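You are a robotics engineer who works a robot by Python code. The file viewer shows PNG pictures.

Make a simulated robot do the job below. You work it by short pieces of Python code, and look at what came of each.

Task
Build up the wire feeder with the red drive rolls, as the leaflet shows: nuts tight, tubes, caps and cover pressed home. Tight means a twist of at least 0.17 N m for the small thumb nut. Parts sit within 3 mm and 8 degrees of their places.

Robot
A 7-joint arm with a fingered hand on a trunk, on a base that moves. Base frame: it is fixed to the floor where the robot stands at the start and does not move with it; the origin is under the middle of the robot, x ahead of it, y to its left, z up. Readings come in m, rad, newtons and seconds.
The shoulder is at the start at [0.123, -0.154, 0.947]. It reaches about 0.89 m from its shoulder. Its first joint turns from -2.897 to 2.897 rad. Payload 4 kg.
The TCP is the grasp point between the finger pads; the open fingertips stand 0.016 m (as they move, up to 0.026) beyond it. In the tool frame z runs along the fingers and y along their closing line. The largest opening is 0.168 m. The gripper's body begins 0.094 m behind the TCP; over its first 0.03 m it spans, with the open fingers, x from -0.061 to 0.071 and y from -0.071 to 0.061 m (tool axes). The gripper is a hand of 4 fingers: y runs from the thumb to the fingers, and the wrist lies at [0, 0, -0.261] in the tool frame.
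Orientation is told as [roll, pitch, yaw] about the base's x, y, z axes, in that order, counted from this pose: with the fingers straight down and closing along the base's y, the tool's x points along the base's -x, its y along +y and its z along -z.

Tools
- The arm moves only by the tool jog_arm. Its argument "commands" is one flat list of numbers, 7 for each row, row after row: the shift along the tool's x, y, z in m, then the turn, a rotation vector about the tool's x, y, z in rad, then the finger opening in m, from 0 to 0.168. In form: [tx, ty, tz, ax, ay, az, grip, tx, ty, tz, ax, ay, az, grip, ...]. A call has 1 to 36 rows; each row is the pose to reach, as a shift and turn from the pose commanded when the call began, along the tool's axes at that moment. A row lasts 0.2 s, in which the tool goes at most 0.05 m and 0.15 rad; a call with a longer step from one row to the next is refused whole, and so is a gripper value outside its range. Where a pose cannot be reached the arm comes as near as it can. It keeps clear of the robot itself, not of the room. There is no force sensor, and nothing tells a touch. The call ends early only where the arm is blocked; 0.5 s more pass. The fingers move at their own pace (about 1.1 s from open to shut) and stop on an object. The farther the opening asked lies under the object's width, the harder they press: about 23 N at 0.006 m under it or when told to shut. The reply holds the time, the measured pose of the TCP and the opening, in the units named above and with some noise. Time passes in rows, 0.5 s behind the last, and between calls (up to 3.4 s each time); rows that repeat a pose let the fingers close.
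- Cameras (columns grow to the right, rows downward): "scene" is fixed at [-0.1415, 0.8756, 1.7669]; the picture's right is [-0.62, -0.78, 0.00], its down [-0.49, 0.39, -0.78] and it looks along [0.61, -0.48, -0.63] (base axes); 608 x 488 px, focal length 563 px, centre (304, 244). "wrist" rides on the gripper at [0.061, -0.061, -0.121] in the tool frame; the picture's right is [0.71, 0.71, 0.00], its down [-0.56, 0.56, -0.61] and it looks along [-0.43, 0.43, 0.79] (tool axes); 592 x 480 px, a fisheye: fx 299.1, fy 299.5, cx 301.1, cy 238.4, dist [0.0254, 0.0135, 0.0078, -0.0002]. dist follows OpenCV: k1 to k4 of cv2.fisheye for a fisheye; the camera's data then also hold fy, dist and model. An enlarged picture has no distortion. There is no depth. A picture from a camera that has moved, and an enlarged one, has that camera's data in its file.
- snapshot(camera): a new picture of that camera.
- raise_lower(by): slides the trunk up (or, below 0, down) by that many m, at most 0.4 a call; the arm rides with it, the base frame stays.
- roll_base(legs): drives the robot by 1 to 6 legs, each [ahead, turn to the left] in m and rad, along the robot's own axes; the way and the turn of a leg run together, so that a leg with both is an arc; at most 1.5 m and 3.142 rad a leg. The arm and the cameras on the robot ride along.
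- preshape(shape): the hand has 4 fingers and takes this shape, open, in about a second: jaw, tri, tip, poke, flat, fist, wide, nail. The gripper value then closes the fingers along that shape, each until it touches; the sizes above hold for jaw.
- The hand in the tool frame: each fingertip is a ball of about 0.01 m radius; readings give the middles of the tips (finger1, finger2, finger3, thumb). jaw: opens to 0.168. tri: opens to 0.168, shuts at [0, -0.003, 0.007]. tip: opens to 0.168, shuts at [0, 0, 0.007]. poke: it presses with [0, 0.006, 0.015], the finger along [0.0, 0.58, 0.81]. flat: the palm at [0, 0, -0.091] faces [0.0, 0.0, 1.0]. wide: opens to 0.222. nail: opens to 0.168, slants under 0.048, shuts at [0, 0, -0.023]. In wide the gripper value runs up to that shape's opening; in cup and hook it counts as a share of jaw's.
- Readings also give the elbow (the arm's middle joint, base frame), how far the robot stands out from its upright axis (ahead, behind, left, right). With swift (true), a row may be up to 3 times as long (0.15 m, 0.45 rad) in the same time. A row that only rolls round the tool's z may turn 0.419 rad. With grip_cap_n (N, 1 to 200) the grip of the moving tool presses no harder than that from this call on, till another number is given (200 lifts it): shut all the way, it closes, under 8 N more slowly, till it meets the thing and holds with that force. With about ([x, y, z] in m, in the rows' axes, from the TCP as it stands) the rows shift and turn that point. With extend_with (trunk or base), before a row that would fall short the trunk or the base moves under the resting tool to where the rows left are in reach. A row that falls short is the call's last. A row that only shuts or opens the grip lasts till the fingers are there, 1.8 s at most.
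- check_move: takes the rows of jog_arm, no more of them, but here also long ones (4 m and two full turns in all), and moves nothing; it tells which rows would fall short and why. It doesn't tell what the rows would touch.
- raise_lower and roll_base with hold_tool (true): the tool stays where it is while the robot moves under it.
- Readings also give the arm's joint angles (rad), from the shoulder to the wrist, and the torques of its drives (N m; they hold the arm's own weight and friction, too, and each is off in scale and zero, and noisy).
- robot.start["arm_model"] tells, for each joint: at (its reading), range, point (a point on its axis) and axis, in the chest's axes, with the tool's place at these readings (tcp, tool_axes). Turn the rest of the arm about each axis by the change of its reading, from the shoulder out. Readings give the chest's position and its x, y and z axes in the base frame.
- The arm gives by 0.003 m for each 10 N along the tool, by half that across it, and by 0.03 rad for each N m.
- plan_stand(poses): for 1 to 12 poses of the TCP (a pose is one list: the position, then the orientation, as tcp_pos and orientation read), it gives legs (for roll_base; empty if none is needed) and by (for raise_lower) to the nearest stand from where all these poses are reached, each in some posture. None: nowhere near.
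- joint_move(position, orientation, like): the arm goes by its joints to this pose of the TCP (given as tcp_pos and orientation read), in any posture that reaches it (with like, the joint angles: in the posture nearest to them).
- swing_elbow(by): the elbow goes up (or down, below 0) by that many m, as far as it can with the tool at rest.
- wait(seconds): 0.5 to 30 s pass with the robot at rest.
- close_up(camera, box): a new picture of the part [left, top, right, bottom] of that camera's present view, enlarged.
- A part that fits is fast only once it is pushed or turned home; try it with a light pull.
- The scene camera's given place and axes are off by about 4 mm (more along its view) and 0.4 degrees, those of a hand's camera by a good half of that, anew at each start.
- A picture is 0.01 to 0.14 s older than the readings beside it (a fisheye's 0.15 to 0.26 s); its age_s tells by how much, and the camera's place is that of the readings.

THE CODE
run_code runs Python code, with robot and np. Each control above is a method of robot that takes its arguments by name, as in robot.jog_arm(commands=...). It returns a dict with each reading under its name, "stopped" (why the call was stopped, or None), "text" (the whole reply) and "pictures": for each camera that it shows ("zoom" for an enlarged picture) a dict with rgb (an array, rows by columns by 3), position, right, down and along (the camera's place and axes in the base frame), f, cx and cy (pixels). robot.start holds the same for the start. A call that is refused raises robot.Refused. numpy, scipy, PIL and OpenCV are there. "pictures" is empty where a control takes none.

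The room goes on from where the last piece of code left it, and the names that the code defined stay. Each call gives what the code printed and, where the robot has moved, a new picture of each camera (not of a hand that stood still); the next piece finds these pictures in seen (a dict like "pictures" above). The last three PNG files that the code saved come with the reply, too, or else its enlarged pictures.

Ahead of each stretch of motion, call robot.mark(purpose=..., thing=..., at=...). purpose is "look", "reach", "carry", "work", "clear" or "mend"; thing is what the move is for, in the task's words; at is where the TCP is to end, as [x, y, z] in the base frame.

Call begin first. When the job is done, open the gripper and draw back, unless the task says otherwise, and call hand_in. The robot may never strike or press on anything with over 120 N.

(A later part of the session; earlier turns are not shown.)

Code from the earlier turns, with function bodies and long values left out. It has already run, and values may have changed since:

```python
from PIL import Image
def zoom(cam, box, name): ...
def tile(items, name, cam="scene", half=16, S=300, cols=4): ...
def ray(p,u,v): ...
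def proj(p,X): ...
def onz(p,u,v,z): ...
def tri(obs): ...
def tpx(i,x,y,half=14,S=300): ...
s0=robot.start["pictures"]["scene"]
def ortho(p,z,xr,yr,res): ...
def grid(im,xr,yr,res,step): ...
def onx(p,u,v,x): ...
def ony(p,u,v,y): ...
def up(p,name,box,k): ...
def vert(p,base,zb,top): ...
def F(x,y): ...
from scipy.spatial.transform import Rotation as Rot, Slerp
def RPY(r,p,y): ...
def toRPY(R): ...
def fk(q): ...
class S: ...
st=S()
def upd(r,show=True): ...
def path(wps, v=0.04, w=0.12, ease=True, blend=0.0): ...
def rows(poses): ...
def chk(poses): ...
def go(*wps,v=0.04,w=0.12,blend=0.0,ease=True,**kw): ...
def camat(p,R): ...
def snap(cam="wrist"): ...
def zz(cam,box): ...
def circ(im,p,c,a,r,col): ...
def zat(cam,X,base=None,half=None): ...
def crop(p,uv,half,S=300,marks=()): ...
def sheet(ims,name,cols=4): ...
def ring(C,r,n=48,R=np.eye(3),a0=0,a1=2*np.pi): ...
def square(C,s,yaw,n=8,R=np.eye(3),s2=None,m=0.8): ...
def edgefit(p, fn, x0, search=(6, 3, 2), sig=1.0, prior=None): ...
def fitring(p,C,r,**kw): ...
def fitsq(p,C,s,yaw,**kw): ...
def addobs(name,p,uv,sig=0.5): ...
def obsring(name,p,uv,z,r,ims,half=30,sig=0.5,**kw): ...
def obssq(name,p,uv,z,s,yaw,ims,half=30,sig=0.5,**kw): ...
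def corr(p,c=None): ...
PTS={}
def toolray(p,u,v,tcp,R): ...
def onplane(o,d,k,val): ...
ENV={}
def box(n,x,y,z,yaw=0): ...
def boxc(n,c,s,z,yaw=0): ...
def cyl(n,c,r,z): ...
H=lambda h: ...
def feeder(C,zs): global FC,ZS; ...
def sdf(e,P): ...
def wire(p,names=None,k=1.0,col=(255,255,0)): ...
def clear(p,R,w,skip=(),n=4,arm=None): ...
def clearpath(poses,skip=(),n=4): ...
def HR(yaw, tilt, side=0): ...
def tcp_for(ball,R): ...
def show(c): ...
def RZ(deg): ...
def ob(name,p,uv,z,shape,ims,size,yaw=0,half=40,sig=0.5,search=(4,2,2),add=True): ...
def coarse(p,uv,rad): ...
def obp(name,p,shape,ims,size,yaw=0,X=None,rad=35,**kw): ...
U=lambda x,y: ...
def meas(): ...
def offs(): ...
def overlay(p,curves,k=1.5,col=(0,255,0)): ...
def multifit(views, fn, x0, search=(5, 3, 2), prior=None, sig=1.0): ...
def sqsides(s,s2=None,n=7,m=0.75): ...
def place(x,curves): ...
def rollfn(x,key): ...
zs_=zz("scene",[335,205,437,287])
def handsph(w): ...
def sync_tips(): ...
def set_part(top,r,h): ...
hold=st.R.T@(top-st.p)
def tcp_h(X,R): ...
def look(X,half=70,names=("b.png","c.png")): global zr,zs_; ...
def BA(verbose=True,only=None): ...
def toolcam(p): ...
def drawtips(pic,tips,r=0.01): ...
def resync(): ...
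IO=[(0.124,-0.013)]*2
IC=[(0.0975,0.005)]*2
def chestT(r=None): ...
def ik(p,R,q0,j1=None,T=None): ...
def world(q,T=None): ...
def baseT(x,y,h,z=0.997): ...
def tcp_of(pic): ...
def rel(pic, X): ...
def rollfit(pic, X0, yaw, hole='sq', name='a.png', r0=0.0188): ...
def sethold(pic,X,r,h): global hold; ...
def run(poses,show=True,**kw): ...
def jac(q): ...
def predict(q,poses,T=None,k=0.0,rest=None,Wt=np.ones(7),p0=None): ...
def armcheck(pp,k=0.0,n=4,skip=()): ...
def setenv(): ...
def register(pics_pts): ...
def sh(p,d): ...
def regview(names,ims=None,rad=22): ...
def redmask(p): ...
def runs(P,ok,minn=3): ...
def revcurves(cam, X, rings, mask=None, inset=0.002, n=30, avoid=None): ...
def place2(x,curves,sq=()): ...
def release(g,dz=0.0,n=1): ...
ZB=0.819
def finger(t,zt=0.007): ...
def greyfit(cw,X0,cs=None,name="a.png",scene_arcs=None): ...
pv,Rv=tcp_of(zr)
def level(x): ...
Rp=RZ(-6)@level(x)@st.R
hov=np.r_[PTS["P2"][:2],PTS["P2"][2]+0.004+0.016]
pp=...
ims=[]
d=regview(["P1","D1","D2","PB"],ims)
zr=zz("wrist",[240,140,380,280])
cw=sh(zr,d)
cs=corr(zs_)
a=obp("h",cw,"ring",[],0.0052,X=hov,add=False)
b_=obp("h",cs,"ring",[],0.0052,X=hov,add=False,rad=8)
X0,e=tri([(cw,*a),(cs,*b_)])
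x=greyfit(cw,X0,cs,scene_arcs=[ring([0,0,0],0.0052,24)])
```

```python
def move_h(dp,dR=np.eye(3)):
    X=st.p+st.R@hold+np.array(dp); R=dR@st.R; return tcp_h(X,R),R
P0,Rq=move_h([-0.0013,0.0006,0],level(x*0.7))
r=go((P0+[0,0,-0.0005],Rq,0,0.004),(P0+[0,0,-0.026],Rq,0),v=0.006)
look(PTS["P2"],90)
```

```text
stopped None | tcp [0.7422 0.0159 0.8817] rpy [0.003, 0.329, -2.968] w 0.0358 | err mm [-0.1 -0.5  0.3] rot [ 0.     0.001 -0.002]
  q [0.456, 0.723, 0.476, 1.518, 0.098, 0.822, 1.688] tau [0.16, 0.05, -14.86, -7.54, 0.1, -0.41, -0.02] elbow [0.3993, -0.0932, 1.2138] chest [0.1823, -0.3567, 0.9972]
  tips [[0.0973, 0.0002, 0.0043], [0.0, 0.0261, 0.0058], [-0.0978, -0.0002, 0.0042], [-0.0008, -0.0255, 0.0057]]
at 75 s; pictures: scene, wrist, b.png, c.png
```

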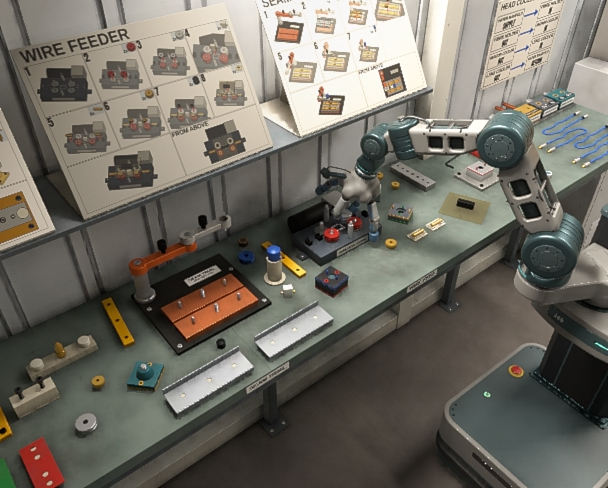

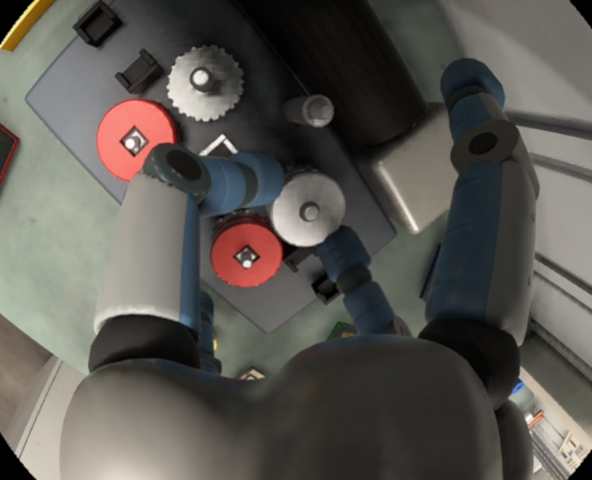

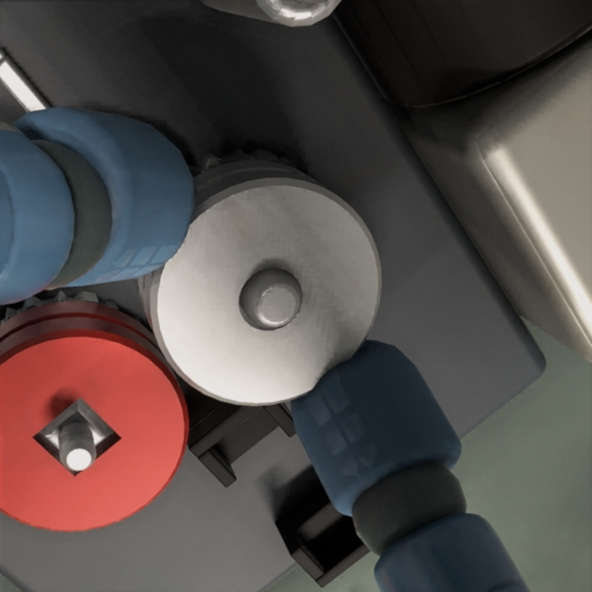

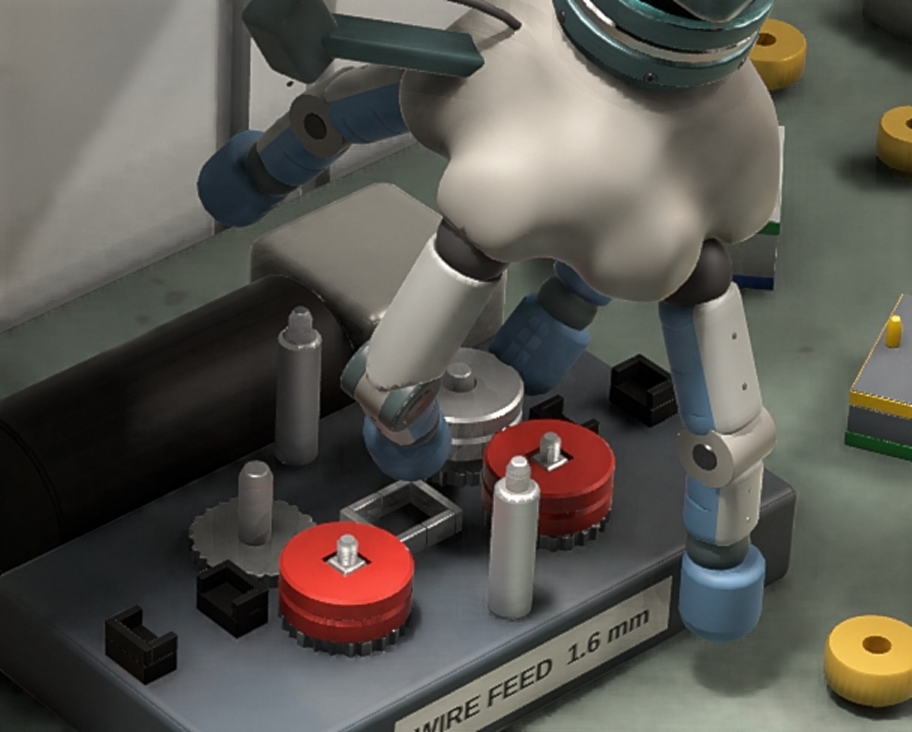

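```python
robot.mark(purpose="clear",thing="grey pressure roll",at=[float(x) for x in st.p+[0,0,0.06]])
r=release(0.050,-0.0012,2)
cyl("rollP2",PTS["P2"],0.02,(ZS-0.0245,ZS-0.0085))
Rg=HR(180,-17)
pp=path([(st.p+[-0.004,0,0.045],st.R,0.050,0.025),([0.68,0.03,0.965],st.R,0.052),([0.585,0.24,0.965],Rg,0.056)],blend=0.6,v=0.045)
print(show(clearpath(pp,n=6))); armcheck(pp)
robot.mark(purpose="reach",thing="grey pressure roll",at=[0.591,0.81,0.838])
if chk(pp) and st.last["width"]>0.047:
    r=run(pp)
    zq=zat("wrist",np.r_[FC,0.87],corr(snap()),80); Image.fromarray(zq["rgb"]).save("a.png")
    zgd=zat("wrist",[0.643,0.29,0.835],corr(snap()),50); Image.fromarray(zgd["rgb"]).save("b.png")
    zgs=zat("scene",[0.643,0.29,0.835],corr(s0)); Image.fromarray(zgs["rgb"]).save("c.png")
    r=robot.roll_base(legs=[[0.56,0]]); resync(); upd(r)
```

```text
stopped None | tcp [0.7429 0.0161 0.8804] rpy [0.003, 0.329, -2.968] w 0.0512 | err mm [ 0.6 -0.3  0.2] rot [ 0.     0.001 -0.002]
  q [0.454, 0.724, 0.476, 1.522, 0.096, 0.819, 1.691] tau [0.66, -0.24, -13.63, -7.39, -0.01, -0.54, 0.02] elbow [0.3993, -0.0932, 1.2138] chest [0.182, -0.3568, 0.9972]
  tips [[0.1241, 0.0003, -0.012], [0.0001, 0.0341, 0.0065], [-0.1239, 0.0001, -0.0122], [0.0, -0.0357, 0.0068]]
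rollP2/f2 4.7 clipi2/f2 6.3 socket/thumb 6.5 clipo2/f2 11.4 nutA/idle3 12.1 block/thumb 13.5
end q [0.4  0.02 0.75 0.79 1.18 1.32 1.53] j5 at [0.4238 0.2322 1.2079] rollP2/f2 8.2 clipi2/f2 12.0 socket/thumb 14.4 clipo2/f2 16.2
10 rows: would fall short: row 9, 10 (row 9: the arm can't take that pose from this posture; short by 0.008 m and 0.0 rad; another posture of the arm reaches the last pose; with extend_with the robot looks for a place from which the rows are in reach)
fingertips at the last pose, as now bent (base frame): [[0.701, 0.239, 1.013], [0.588, 0.206, 0.959], [0.464, 0.24, 0.941], [0.588, 0.275, 0.958]]
at 76 s; pictures: scene, wrist
```

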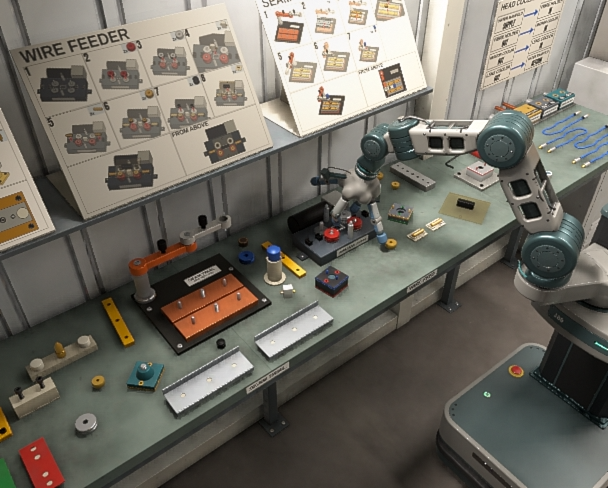

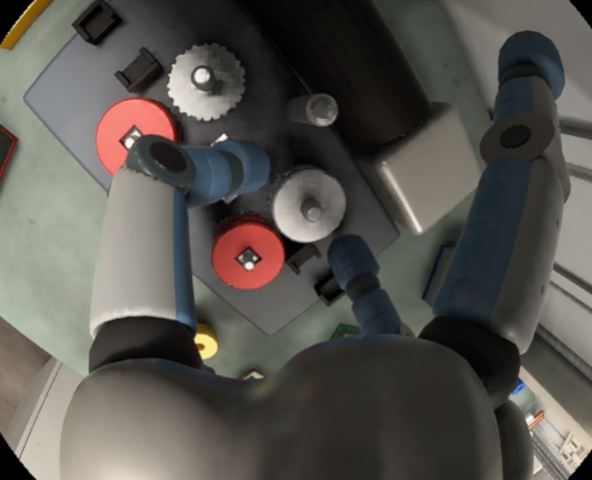

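```python
pp=path([(st.p+[-0.004,0,0.045],st.R,0.050,0.025),([0.68,0.03,0.962],st.R,0.052),([0.59,0.16,0.962],Rg,0.056)],blend=0.6,v=0.045)
print(show(clearpath(pp,n=6))); armcheck(pp)
if chk(pp):
    r=run(pp)
    zq=zat("wrist",np.r_[FC,0.87],corr(snap()),80); Image.fromarray(zq["rgb"]).save("a.png")
    zgd=zat("wrist",[0.643,0.29,0.835],corr(snap()),50); Image.fromarray(zgd["rgb"]).save("b.png")
    zgs=zat("scene",[0.643,0.29,0.835],corr(s0)); Image.fromarray(zgs["rgb"]).save("c.png")
    r=robot.roll_base(legs=[[0.57,0]]); upd(r); resync()
```

```text
rollP2/f2 4.7 clipi2/f2 6.4 socket/thumb 6.6 clipo2/f2 11.4 nutA/idle3 12.2 block/thumb 13.6
end q [0.18 0.49 0.42 1.32 0.58 1.15 1.89] j5 at [0.4427 0.1385 1.2219] rollP2/f2 8.5 clipi2/f2 12.3 socket/thumb 14.8 clipo2/f2 16.5
8 rows: every row is in reach
fingertips at the last pose, as now bent (base frame): [[0.706, 0.16, 1.01], [0.593, 0.126, 0.956], [0.469, 0.16, 0.938], [0.593, 0.195, 0.955]]
stopped None | tcp [0.5935 0.1582 0.9633] rpy [-0.003, 0.294, 3.138] w 0.055 | err mm [ 3.5 -1.8  1.3] rot [ 0.003  0.003 -0.003]
  q [0.192, 0.494, 0.415, 1.321, 0.565, 1.15, 1.894] tau [0.74, -0.76, -13.44, -7.86, 0.21, -0.42, -0.04] elbow [0.3088, -0.0267, 1.2268] chest [0.1821, -0.3568, 0.9972]
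  tips [[0.1238, -0.0007, -0.0132], [0.0002, 0.0364, 0.0066], [-0.1239, 0.0001, -0.0122], [-0.0003, -0.0376, 0.0061]]
stopped None | tcp [0.5988 0.7375 0.9624] rpy [-0.004, 0.293, -3.138] w 0.055 | err mm [  8.8 577.5   0.4] rot [0.004 0.004 0.005]
  q [0.192, 0.494, 0.417, 1.321, 0.567, 1.15, 1.894] tau [0.22, -0.07, -13.51, -7.16, 0.08, -0.59, 0.02] elbow [0.3115, 0.5512, 1.2239] chest [0.191, 0.2201, 0.9968]
  tips [[0.1238, -0.0007, -0.0132], [0.0002, 0.0364, 0.0066], [-0.1239, 0.0001, -0.0122], [-0.0003, -0.0376, 0.0061]]
at 82 s; pictures: scene, wrist, a.png, b.png, c.png
```

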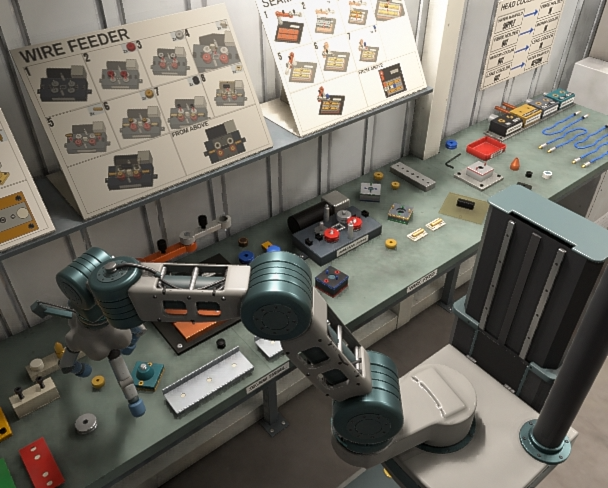

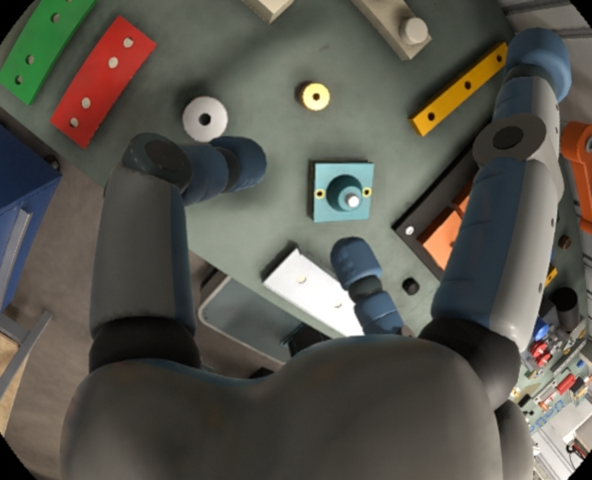

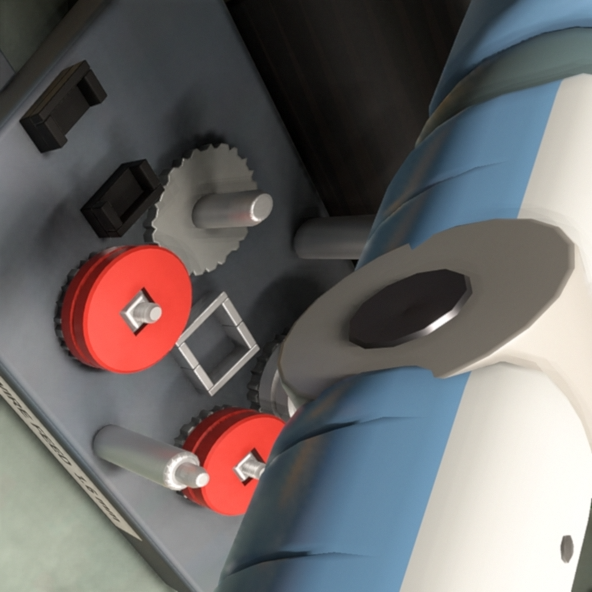

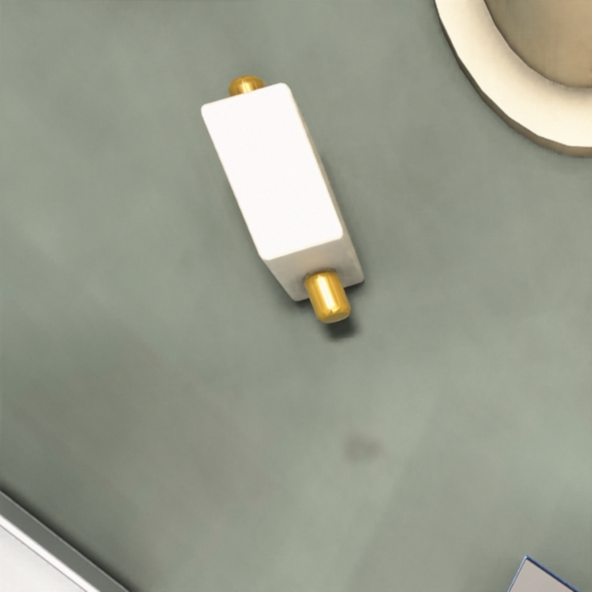

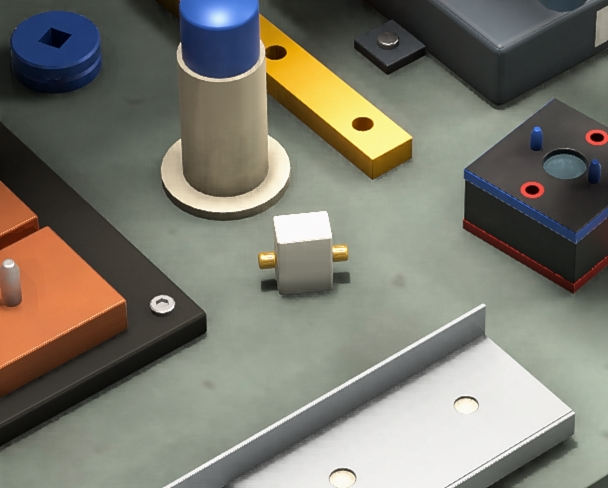

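```python
wc=corr(snap()); ims=[]
for n,X,sz in (("grey2",[0.595,0.811,0.835],0.0052),("nutD",[0.673,0.754,0.836],0.0032)):
    p=zat("wrist",X,wc); obp(n,p,"ring",ims,sz,X=X,rad=60)
    p=zat("scene",X,corr(s0)); obp(n,p,"ring",ims,sz,X=X,rad=12)
zcp=zat("wrist",[0.604,0.504,0.832],wc); zcs=zat("scene",[0.604,0.504,0.832],corr(s0))
ims+=[crop(zcp,proj(corr(zcp),[0.604,0.504,0.828])[0],100,240),crop(zcs,proj(corr(zcs),[0.604,0.504,0.828])[0],45,240)]
sheet(ims,"a.png",3)
BA(only=["grey2","nutD","D1","P1","grey1"]); setenv()
print("edge",[onz(wc,*uv,0.819) for uv in [(30,120),(90,182),(200,257)]])
cyl("grey2",PTS["grey2"],0.02,H(0.016)); cyl("nutD",PTS["nutD"],0.0125,H(0.018))
st.idle=IO
for yaw in (170,180,190):
    Rg=HR(yaw,-17); goff=RZ(yaw)@np.array([0.004,0,0]); Tg=tcp_for(np.r_[PTS["grey2"][:2],ZB+0.0125]+goff,Rg); print(yaw,show(clear(Tg,Rg,0.054,n=5)))
```

```text
grey2 [0.592  0.8081 0.835 ] size 0.0053 yaw 0.0 e 0.05
grey2 [0.5944 0.8099 0.835 ] size 0.0053 yaw 0.0 e 0.05
nutD [0.6693 0.7512 0.836 ] size 0.0034 yaw 0.0 e 0.03
nutD [0.6713 0.7531 0.836 ] size 0.0033 yaw 0.0 e 0.04
scene [ 0.0038  0.0003 -0.0013  0.0025  0.0039 -0.0011] [0.0023 0.0022 0.0018 0.0016 0.0015 0.0014]
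wrist [-0.0013  0.0014  0.0023 -0.0019  0.007  -0.0021] [0.0005 0.0009 0.0011 0.0015 0.0016 0.0015]
views mm [[0.3, 0.2, -0.1], [-0.2, -0.9, 1.2], [0.2, -0.3, -0.0], [0.1, -0.6, -0.1], [-0.2, 1.0, 0.3], [-1.0, 0.1, -0.1], [0.9, 0.6, 0.1], [0.7, -0.1, -0.4], [-0.3, -0.3, -0.3], [-0.5, 0.5, 0.2], [-0.2, 0.0, -0.4]]
D1 [0.7079 0.0963 0.8828] sd [0.4 0.3 1.3] res [0.1, 0.6, 0.7, 0.1, 0.1]
P1 [0.7488 0.0966 0.8845] sd [0.5 0.4 1.3] res [0.2, 1.3, 0.2, 0.2]
grey1 [0.5949 0.1014 0.8356] sd [0.4 0.3 1.3] res [0.2, 0.1, 0.5, 0.1, 0.1, 0.1, 0.1, 0.1]
grey2 [0.5923 0.8084 0.837 ] sd [0.9 0.9 1.8] res [0.0, 0.1]
nutD [0.6691 0.7519 0.8379] sd [1.1 0.8 2.2] res [0.0, 0.0]
edge [array([0.487 , 0.9509, 0.819 ]), array([0.4753, 0.8635, 0.819 ]), array([0.4791, 0.7287, 0.819 ])]
170 bench/f2 2.2 grey2/thumb 7.1 redplate/thumb 21.6 beige/idle1 30.8 nutD/idle1 51.1
180 bench/f2 2.2 grey2/f2 7.1 beige/idle1 15.3 redplate/thumb 22.0 beige2/idle1 55.8
190 bench/f2 2.2 beige/idle1 6.1 grey2/f2 7.1 redplate/thumb 23.6 nutD/f2 50.9
at 82 s; pictures: a.png
```

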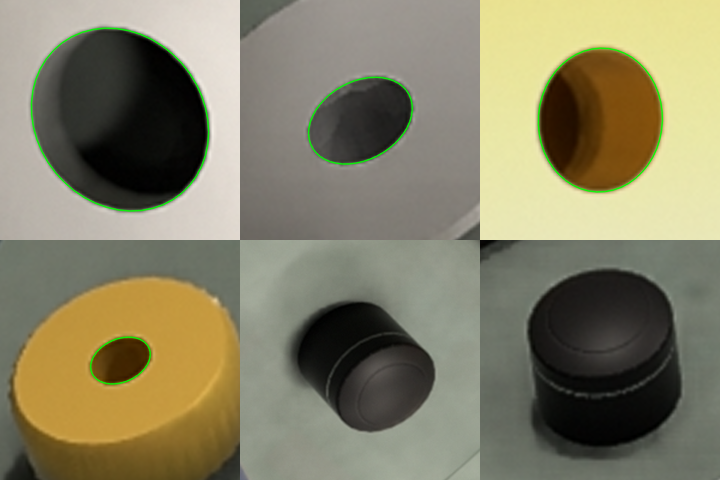

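```python
ZB=0.8193; box("bench",(0.487,0.93),(-1.5,1.5),(ZB-0.035,ZB))
Rg=HR(174,-17); goff=RZ(174)@np.array([0.0035,0,0]); Tg=tcp_for(np.r_[PTS["grey2"][:2],ZB+0.0125]+goff,Rg)
pp=path([(Tg+[0,-0.01,0.065],Rg,0.054),(Tg+[0,0,0.02],Rg,0.054,0.025)],blend=0.7)
print(show(clearpath(pp,n=6))); armcheck(pp)
if chk(pp): r=run(pp)
look(PTS["grey2"],100)
ims=[]; uv=obp("grey2",zr,"ring",ims,0.0053); Xv=onz(corr(zr),*uv,ZB+0.016); pv,Rv=tcp_of(zr); print(Xv,pv,st.p)
Image.fromarray(ims[0]).save("a.png")
```

```text
grey2/f2 13.9 bench/idle3 16.5 redplate/thumb 32.4 beige/idle1 37.8 beige2/idle1 63.6 nutD/f2 63.7
end q [0.15 0.43 0.72 1.2  0.52 1.02 2.19] j5 at [0.4462 0.7865 1.1304] grey2/f2 13.9 bench/idle3 16.5 redplate/thumb 32.4 beige/idle1 37.8
5 rows: every row is in reach
fingertips at the last pose, as now bent (base frame): [[0.699, 0.798, 0.908], [0.583, 0.773, 0.852], [0.464, 0.822, 0.834], [0.591, 0.846, 0.852]]
stopped None | tcp [0.5871 0.8083 0.8599] rpy [0.001, 0.298, 3.04] w 0.0548 | err mm [ 0.4 -0.6  1.4] rot [-0.001 -0.001  0.003]
  q [0.143, 0.433, 0.723, 1.199, 0.517, 1.018, 2.187] tau [0.12, -0.22, -16.31, -7.19, 0.29, -0.56, 0.04] elbow [0.3257, 0.6114, 1.1698] chest [0.191, 0.2201, 0.9968]
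  tips [[0.1238, -0.0007, -0.0132], [0.0002, 0.0364, 0.0066], [-0.1239, 0.0001, -0.0122], [-0.0003, -0.0376, 0.0061]]
grey2 [0.591  0.8094 0.837 ] size 0.0052 yaw 0.0 e 0.03
[0.5908 0.8088 0.8353] [0.5847 0.8081 0.8595] [0.5867 0.8089 0.8585]
at 84 s; pictures: scene, wrist, b.png, c.png, a.png
```

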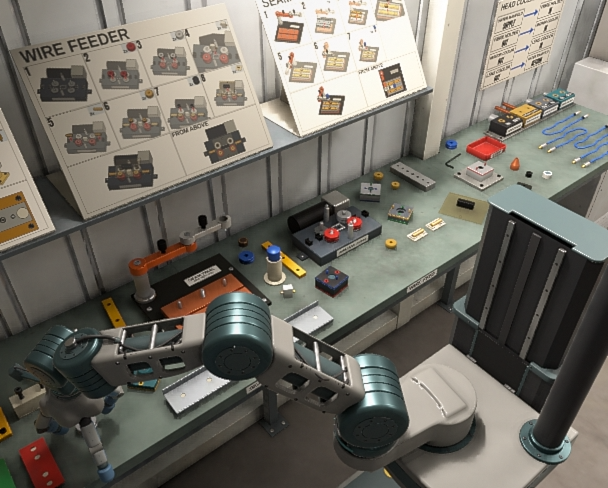

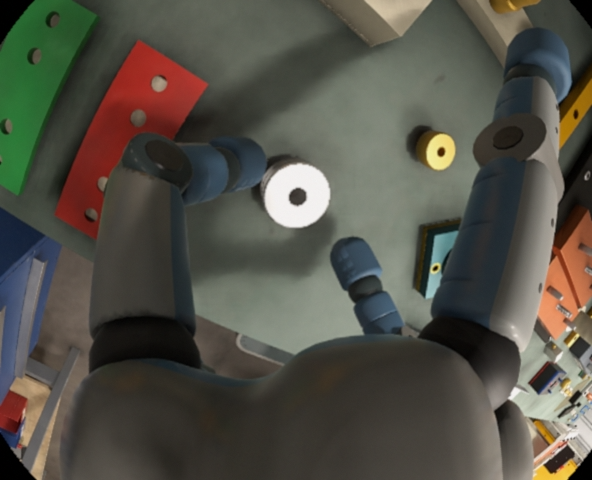

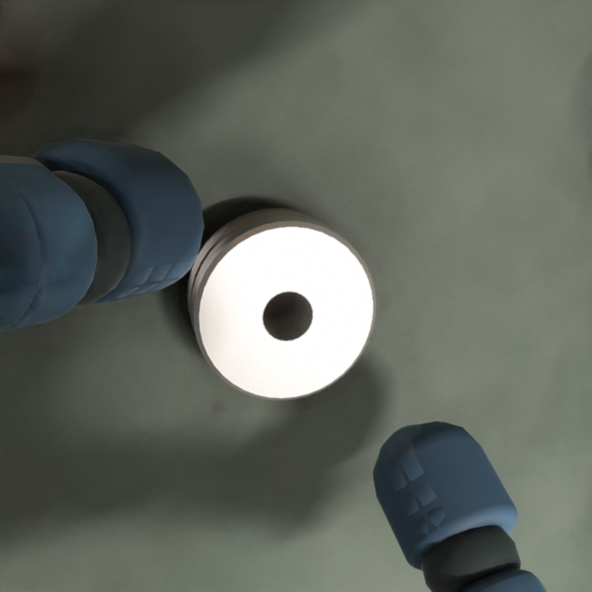

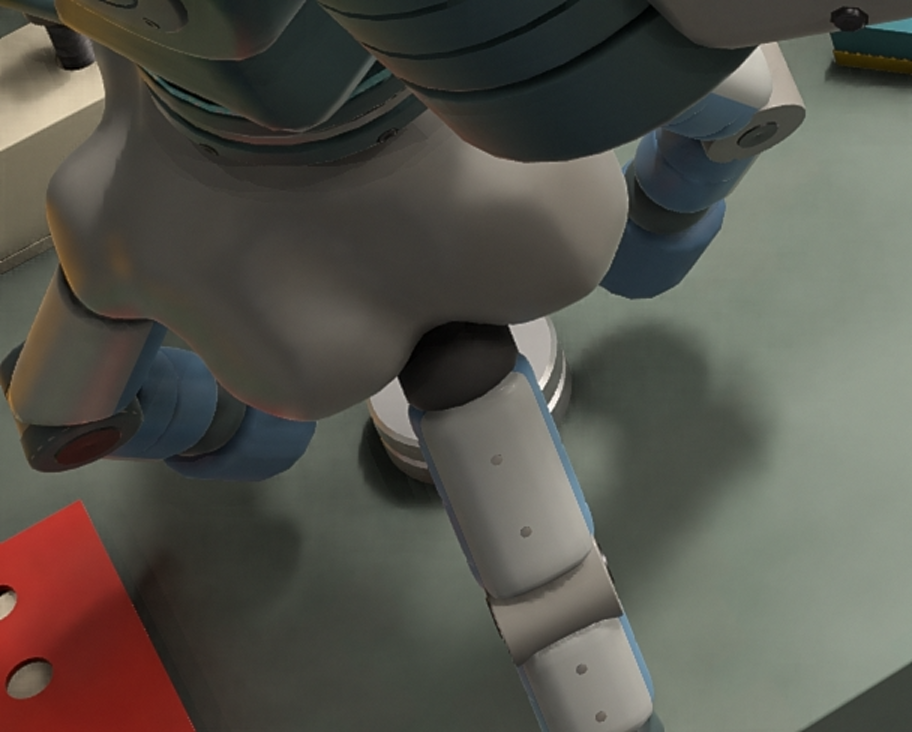

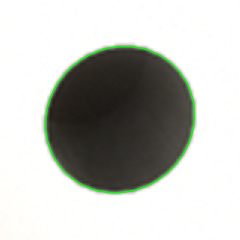

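```python
p=zat("wrist",PTS["nutD"],corr(snap())); obp("nutD",p,"ring",[],0.0033,rad=50); znd=p
target=tcp_for(Xv+[0,0,-0.0035]+goff,Rg); T=st.p+(target-pv)*np.array([1,1,0]); T[2]=target[2]-0.0003
pp=path([(T+[0,0,0.010],Rg,0.052),(T,Rg,0.050)],v=0.009,blend=0.3); print(T,show(clearpath(pp,n=4)))
r=run(pp+[(T,Rg,0.0)],grip_cap_n=10)
robot.mark(purpose="carry",thing="grey pressure roll",at=[0.745,0.0966,0.878])
ENV.pop("grey2",None); st.held=0.034; hold=np.array([0.0045,0.0002,0.005]); set_part(st.p+st.R@hold,0.0196,0.016); st.idle=IC
Rp=HR(171,-18.3); hov=np.r_[PTS["P1"][:2],PTS["P1"][2]+0.005+0.016]
pp=path([(T+[-0.001,0,0.012],Rg,0,0.012),(T+[0,-0.005,0.07],Rg,0,0.035),([0.63,0.62,0.965],Rp,0),([0.64,0.25,0.965],Rp,0),(tcp_h(hov+[-0.03,0.02,0.045],Rp),Rp,0),(tcp_h(hov+[0,0,0.016],Rp),Rp,0,0.025),(tcp_h(hov,Rp),Rp,0,0.012)],blend=0.7,v=0.045)
print(show(clearpath(pp[2:],n=7))); qs=armcheck(pp,skip=["bench"]); print(np.round(qs[::3],2))
print("seat",show(clear(tcp_h(np.r_[PTS["P1"][:2],ZS-0.0245+0.016],Rp),Rp,0.034,skip=["gP1","P1","gD1","rollD1"],n=6)))
ok=chk(pp)
if ok and st.last["width"]>0.028 and st.last["width"]<0.04 and max(q[0] for q in qs)<2.05 and max(abs(q[4]) for q in qs)<1.0:
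    r=run(pp); look(hov-[0,0,0.02],100)
```

```text
nutD [0.6674 0.7532 0.8379] size 0.0033 yaw 0.0 e 0.03
[0.5873 0.8102 0.8382] bench/f2 1.9 grey2/f2 3.7 redplate/thumb 22.1 beige/idle1 23.4
stopped None | tcp [0.5852 0.8108 0.8387] rpy [0.002, 0.293, 3.042] w 0.035 | err mm [-2.1  0.6  0.5] rot [-0.002  0.004  0.005]
  q [0.131, 0.454, 0.749, 1.227, 0.471, 0.972, 2.231] tau [2.12, 0.65, -16.94, -8.26, 0.64, -1.02, 0.03] elbow [0.3294, 0.6138, 1.164] chest [0.1908, 0.2201, 0.9968]
  tips [[0.1158, 0.0002, -0.0042], [0.0004, 0.0252, 0.006], [-0.1191, -0.0002, -0.0084], [0.0004, -0.0258, 0.0055]]
bench/idle3 -4.6 P1/part 6.5 block/idle3 14.6 rollD1/part 15.1 shelf/wrist 15.9 D1/part 18.0 leaf0/wrist 18.4
end q [ 1.09  1.16  0.37  1.59 -0.26  0.9   1.26] j5 at [0.5983 0.1387 1.1834] P1/part 6.5 block/idle3 14.6 rollD1/part 15.1 shelf/wrist 15.9
[[ 0.14  0.45  0.75  1.21  0.48  0.99  2.22]
 [ 0.17  0.44  0.58  1.23  0.61  1.11  2.05]
 [ 0.19  0.69  0.27  1.55  0.48  1.05  1.95]
 [ 0.28  0.94  0.02  1.84  0.27  0.98  1.81]
 [ 0.49  1.18 -0.13  2.    0.03  0.96  1.6 ]
 [ 0.77  1.34 -0.1   1.97 -0.21  0.96  1.37]
 [ 1.03  1.24  0.18  1.68 -0.3   0.98  1.3 ]
 [ 1.1   1.16  0.36  1.58 -0.27  0.91  1.27]]
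seat socket/f2 -0.4 clipi1/thumb 0.9 block/part 4.1 clipo1/thumb 11.4 bench/idle3 12.8 motor/idle1 14.3
23 rows: every row is in reach
fingertips at the last pose, as now bent (base frame): [[0.847, 0.081, 0.951], [0.739, 0.073, 0.904], [0.627, 0.116, 0.881], [0.747, 0.124, 0.904]]
stopped None | tcp [0.7407 0.0985 0.9091] rpy [0.005, 0.32, 2.981] w 0.0347 | err mm [-2.4  0.8  0.3] rot [-0.005  0.    -0.005]
  q [1.089, 1.164, 0.356, 1.599, -0.253, 0.894, 1.258] tau [0.17, -0.22, -13.58, -8.0, -0.11, -0.74, -0.06] elbow [0.4351, 0.274, 1.2288] chest [0.191, 0.22, 0.9968]
  tips [[0.0968, -0.0004, 0.0051], [0.0001, 0.0246, 0.0056], [-0.0984, 0.0, 0.0048], [0.0004, -0.0258, 0.0055]]
at 92 s; pictures: scene, wrist, b.png, c.png
```

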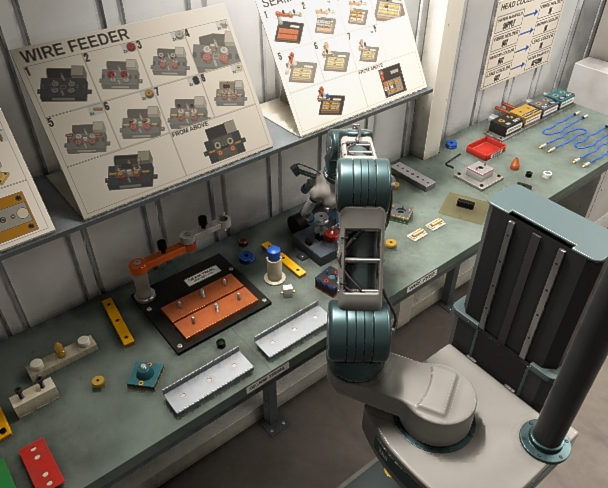

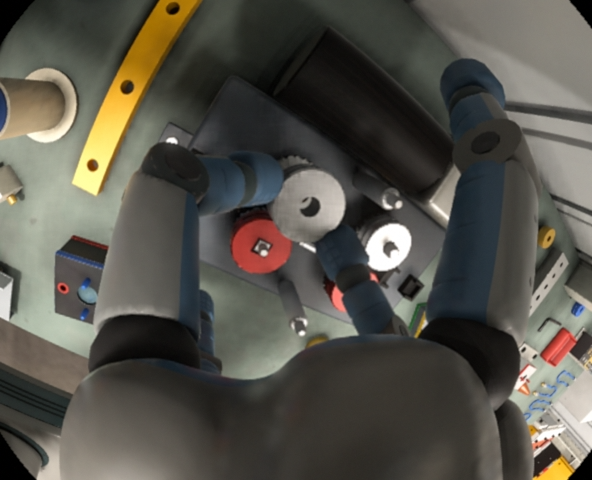

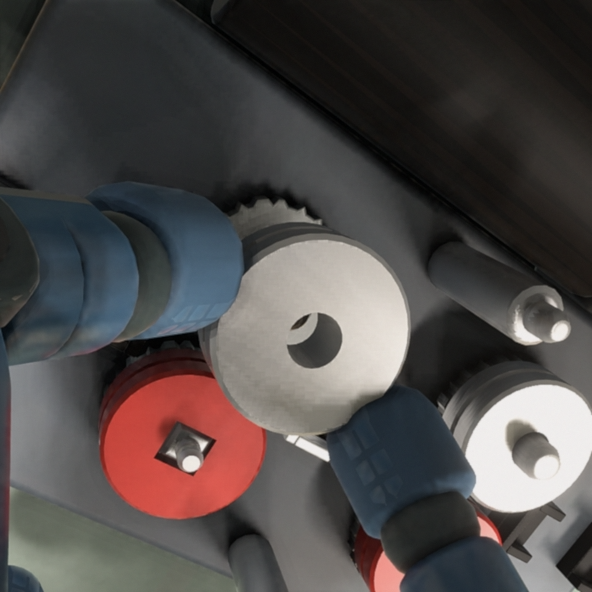

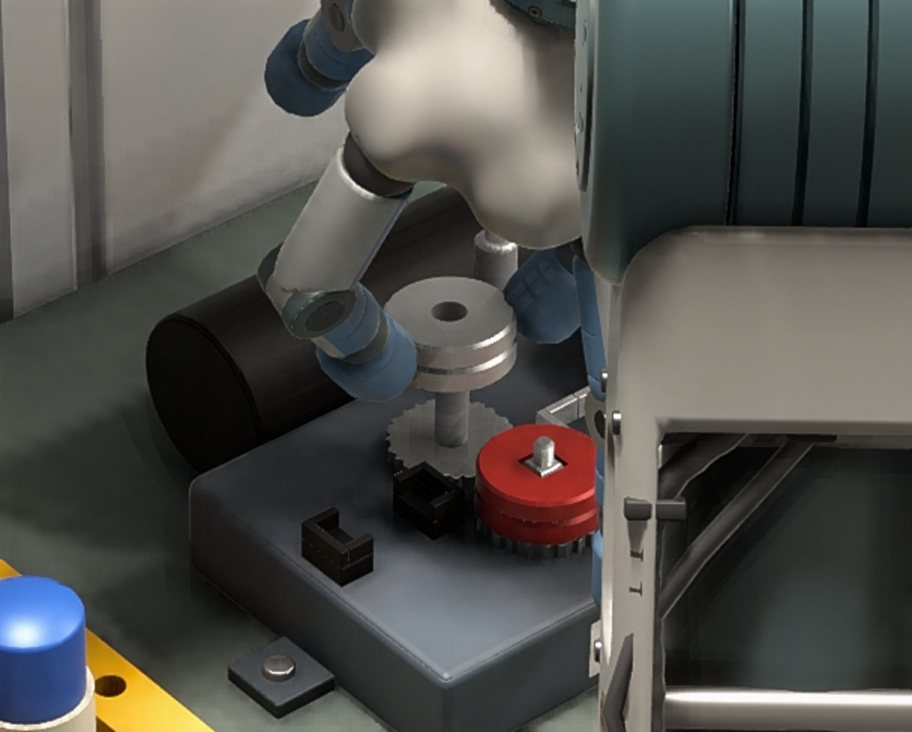

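```python
sync_tips()
ims=[]; d=regview(["P2","D1","PF","PB"],ims,rad=30); sheet(ims,"b.png",4)
zr=zz("wrist",[240,140,380,280]); cw=sh(zr,d); cs=corr(zs_)
a=obp("h",cw,"ring",[],0.0052,X=hov,add=False,rad=45); b_=obp("h",cs,"ring",[],0.0052,X=hov,add=False,rad=10); X0,e=tri([(cw,*a),(cs,*b_)]); print(X0,e)
x=greyfit(cw,X0,cs,scene_arcs=[ring([0,0,0],0.0052,24)])
print("offset mm",(x[:3]-PTS["P1"])*1e3)
```

```text
shift mm [0.59 0.03 0.71] res px [2.6, 0.7, 1.9, 2.4]
h [0.7492 0.0979 0.9055] size 0.0054 yaw 0.0 e 0.24
h [0.75   0.0973 0.9055] size 0.005 yaw 0.0 e 0.15
[0.7493 0.0981 0.9061] [0.0001, 0.0001]
h [0.7493 0.0982 0.9061] size 0.0054 yaw 0.0 e 0.24
fit [0.7494 0.0981 0.9061] [-0.1  3.4] 0.17
offset mm [ 0.5434  1.4968 21.6239]
at 92 s; pictures: b.png, a.png
```

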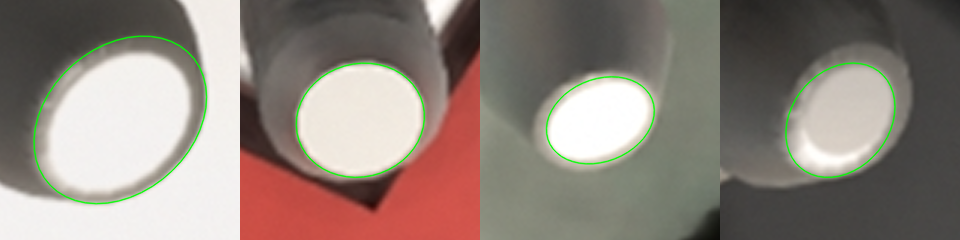

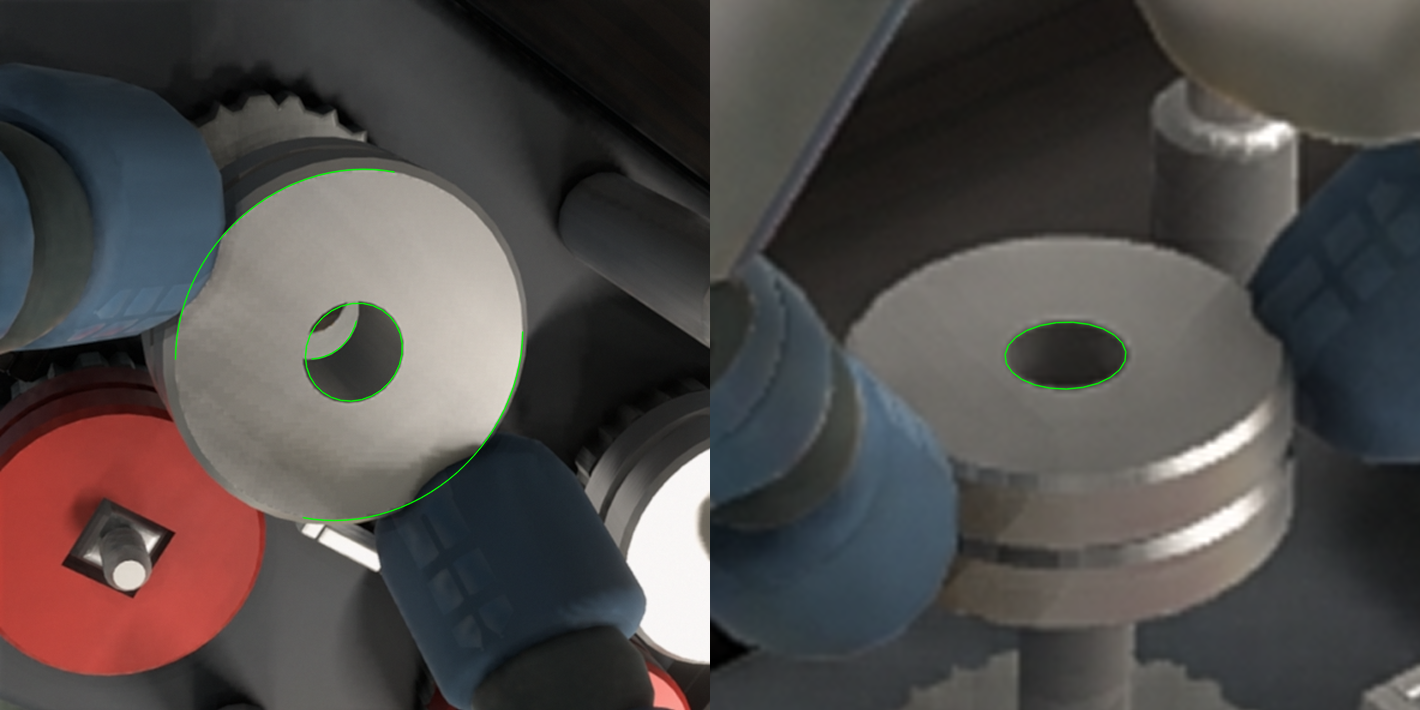

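```python
pv,Rv=tcp_of(zr); sethold(zr,x[:3]-d,0.0196,0.016)
P0,Rq=move_h([-0.0005,-0.0015,-0.001],level(x*0.9))
pp=path([(P0,Rq,0,0.004),(P0+[0,0,-0.0275],Rq,0)],v=0.006,w=0.03)
print(show(clearpath(pp,n=6,skip=["P1","gP1","rollD1"])))
r=run(pp); look(PTS["P1"],90)
```

```text
hold [ 0.0066 -0.0004  0.0062]
socket/f2 1.6 clipi1/thumb 1.9 block/idle3 4.7 gD1/part 4.7 bench/idle3 10.1 clipo1/thumb 13.5
stopped None | tcp [0.7402 0.0963 0.8812] rpy [-0.012, 0.372, 2.974] w 0.0349 | err mm [-2.2  0.1  1.3] rot [ 0.001 -0.001 -0.006]
  q [1.068, 1.225, 0.377, 1.689, -0.283, 0.742, 1.229] tau [0.2, -0.32, -13.71, -7.94, -0.23, -0.69, 0.02] elbow [0.4341, 0.2733, 1.2254] chest [0.1911, 0.22, 0.9968]
  tips [[0.0968, -0.0004, 0.0051], [0.0001, 0.0246, 0.0056], [-0.0984, 0.0, 0.0048], [0.0004, -0.0258, 0.0055]]
at 94 s; pictures: scene, wrist, b.png, c.png
```

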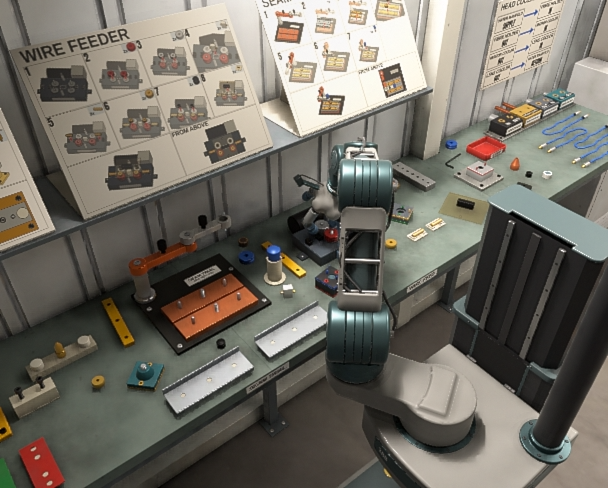

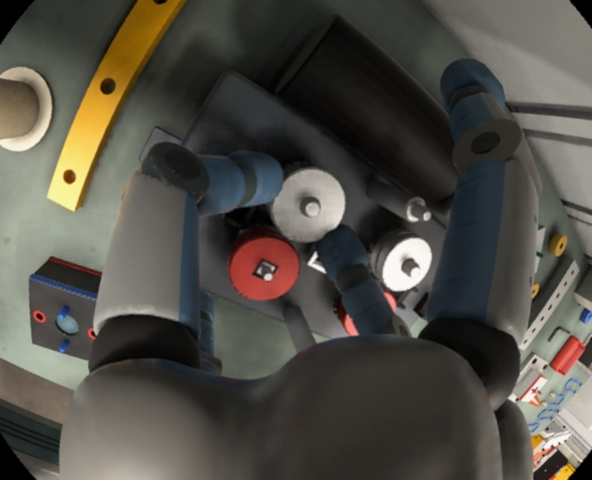

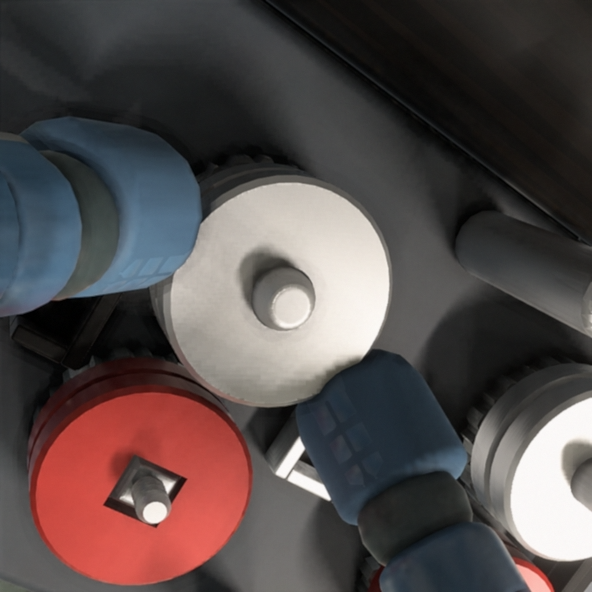

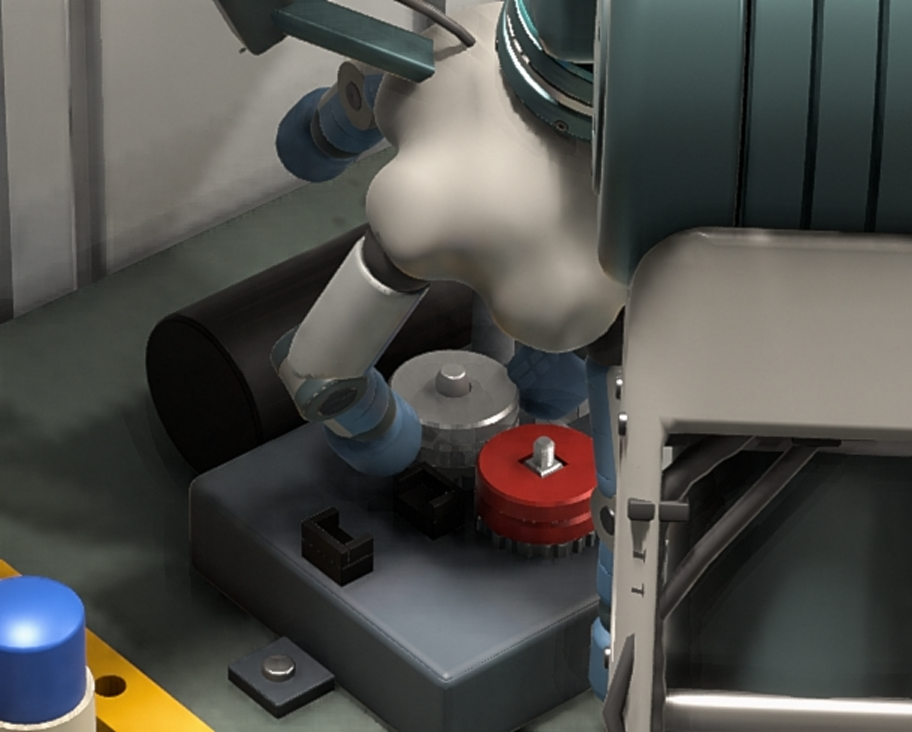

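```python
robot.mark(purpose="clear",thing="grey pressure roll",at=[float(x) for x in st.p+[0,0,0.06]])
r=release(0.050,-0.0008,2)
cyl("rollP1",PTS["P1"],0.02,(ZS-0.0245,ZS-0.0085)); BA(verbose=False); setenv()
cg=corr(zgd); cs=corr(zgs)
for a,b in [((201,107),(274,243)),((287,82),(273,215)),((345,238),(329,211)),((263,263),(333,238))]:
    print(tri([(cg,*a),(cs,*b)]))
for perm in range(4):
    A=[(201,107),(287,82),(345,238),(263,263)]; B=[(275,243),(273,215),(329,211),(333,238)]
    print(perm,[tri([(cg,*A[i]),(cs,*B[(i+perm)%4])])[1][0] for i in range(4)])
print("bottom",onz(cg,295,301,ZB),onz(cg,366,281,ZB),onz(cs,279,293,ZB),onz(cs,333,290,ZB))
print("brass end",tri([(cg,333,313),(cs,348,253)]))
```

```text
stopped None | tcp [0.7404 0.0964 0.8811] rpy [-0.012, 0.372, 2.976] w 0.0529 | err mm [-2.   0.2  2. ] rot [ 0.001 -0.001 -0.004]
  q [1.068, 1.225, 0.377, 1.689, -0.283, 0.742, 1.229] tau [0.35, -0.41, -12.79, -7.4, -0.25, -0.59, -0.01] elbow [0.4341, 0.2733, 1.2254] chest [0.191, 0.22, 0.9968]
  tips [[0.1215, 0.0002, -0.0121], [0.0001, 0.0352, 0.0061], [-0.1227, 0.0003, -0.0127], [0.0, -0.0352, 0.0065]]
(array([0.6385, 0.3067, 0.8475]), [0.0001, 0.0001])
(array([0.6513, 0.2982, 0.8486]), [0.0005, 0.0005])
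(array([0.6401, 0.2791, 0.848 ]), [0.0009, 0.0009])
(array([0.6266, 0.2872, 0.8478]), [0.0006, 0.0006])
0 [0.0001, 0.0005, 0.0009, 0.0006]
1 [0.0023, 0.0104, 0.0033, 0.0102]
2 [0.0076, 0.0133, 0.0075, 0.0121]
3 [0.0103, 0.003, 0.0096, 0.0017]
bottom [0.6276 0.2878 0.8193] [0.6409 0.2799 0.8193] [0.6381 0.3053 0.8193] [0.626  0.2872 0.8193]
brass end (array([0.6299, 0.2778, 0.8317]), [0.0011, 0.0011])
at 95 s; pictures: scene, wrist
```

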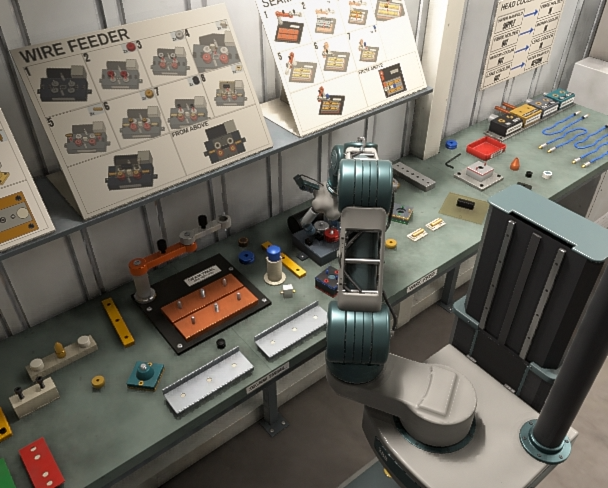

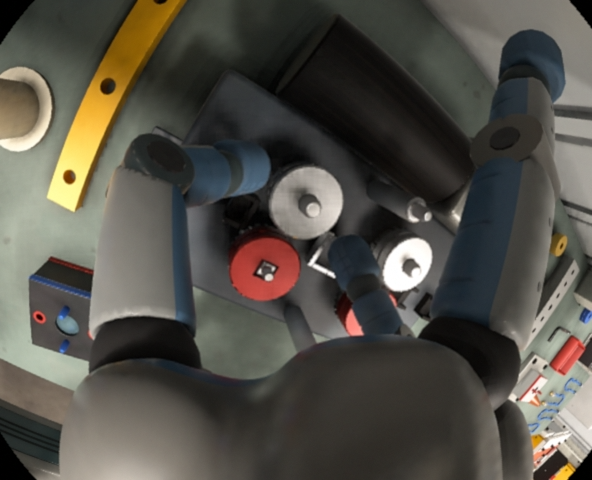

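```python
G0=np.array([0.6391,0.2928,0.848]); boxc("guide",G0,(0.0156,0.0225),H(0.0285),-31.4)
Rg=HR(148.6,-13); Tg=tcp_for(G0+[0,0,-0.003],Rg)
st.idle=IO; print("pick",show(clear(Tg,Rg,0.036,n=6)))
st.idle=IC; print("pick closed",show(clear(Tg,Rg,0.018,n=4,skip=["guide"])))
Rp=HR(180.3,-13)
for dz in (0,0.003): print("seat",show(clear(tcp_for(np.r_[FC,ZS-0.029+0.0255+dz],Rp),Rp,0.018,n=6)))
print("hover",show(clear(tcp_for(np.r_[FC,ZS-0.029+0.0255+0.03],Rp),Rp,0.018,n=3)))
st.idle=IO
robot.mark(purpose="reach",thing="wire guide",at=[float(x) for x in Tg])
pp=path([(st.p+[-0.004,0,0.045],st.R,0.050,0.025),([0.66,0.17,0.965],HR(165,-16),0.045),(Tg+[-0.003,-0.005,0.095],Rg,0.038),(Tg+[0,0,0.022],Rg,0.036,0.025)],blend=0.6,v=0.045)
print(show(clearpath(pp,n=6))); armcheck(pp)
if chk(pp): r=run(pp); look(G0,80)
```

```text
pick torch/idle1 -2.8 ang1/idle3 2.8 guide/thumb 6.7 bench/idle3 7.0 seam/thumb 14.4 ang1f/idle3 25.3
pick closed ang1/idle3 -8.8 bench/idle3 -4.6 torch/idle1 -4.4 ang1f/idle3 1.1
seat rollD1/thumb -3.5 rollD2/f2 -3.4 rollP1/thumb -3.1 rollP2/f2 -2.4 D1/thumb 5.3 D2/f2 5.5
seat rollD1/thumb -1.0 rollD2/f2 -0.9 rollP1/thumb -0.8 rollP2/f2 -0.2 D1/thumb 6.2 D2/f2 6.4
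hover shelf/wrist 9.8 leaf0/wrist 11.8 P2/f2 21.8
rollP1/thumb 3.9 socket/f2 4.9 clipi1/thumb 5.8 rollP2/f2 9.7 torch/idle1 10.0 clipo1/thumb 11.1
end q [0.6  1.24 0.08 2.08 0.08 0.77 1.78] j5 at [0.5294 0.3472 1.169 ] rollP1/thumb 6.8 torch/idle1 10.0 clipi1/thumb 11.0 socket/f2 12.5
12 rows: every row is in reach
fingertips at the last pose, as now bent (base frame): [[0.736, 0.233, 0.914], [0.619, 0.264, 0.869], [0.531, 0.358, 0.859], [0.655, 0.323, 0.869]]
stopped None | tcp [0.636  0.2954 0.875 ] rpy [0.005, 0.227, 2.597] w 0.0355 | err mm [-1.8  1.8  1.2] rot [-0.004  0.002  0.002]
  q [0.597, 1.232, 0.07, 2.082, 0.091, 0.77, 1.775] tau [0.34, -0.07, -8.88, -6.99, 0.04, -0.46, -0.02] elbow [0.3391, 0.4008, 1.2552] chest [0.1909, 0.2201, 0.9968]
  tips [[0.1244, -0.0003, -0.013], [-0.0002, 0.0266, 0.0062], [-0.1238, 0.0, -0.013], [-0.0001, -0.0275, 0.0068]]
at 98 s; pictures: scene, wrist, b.png, c.png
```

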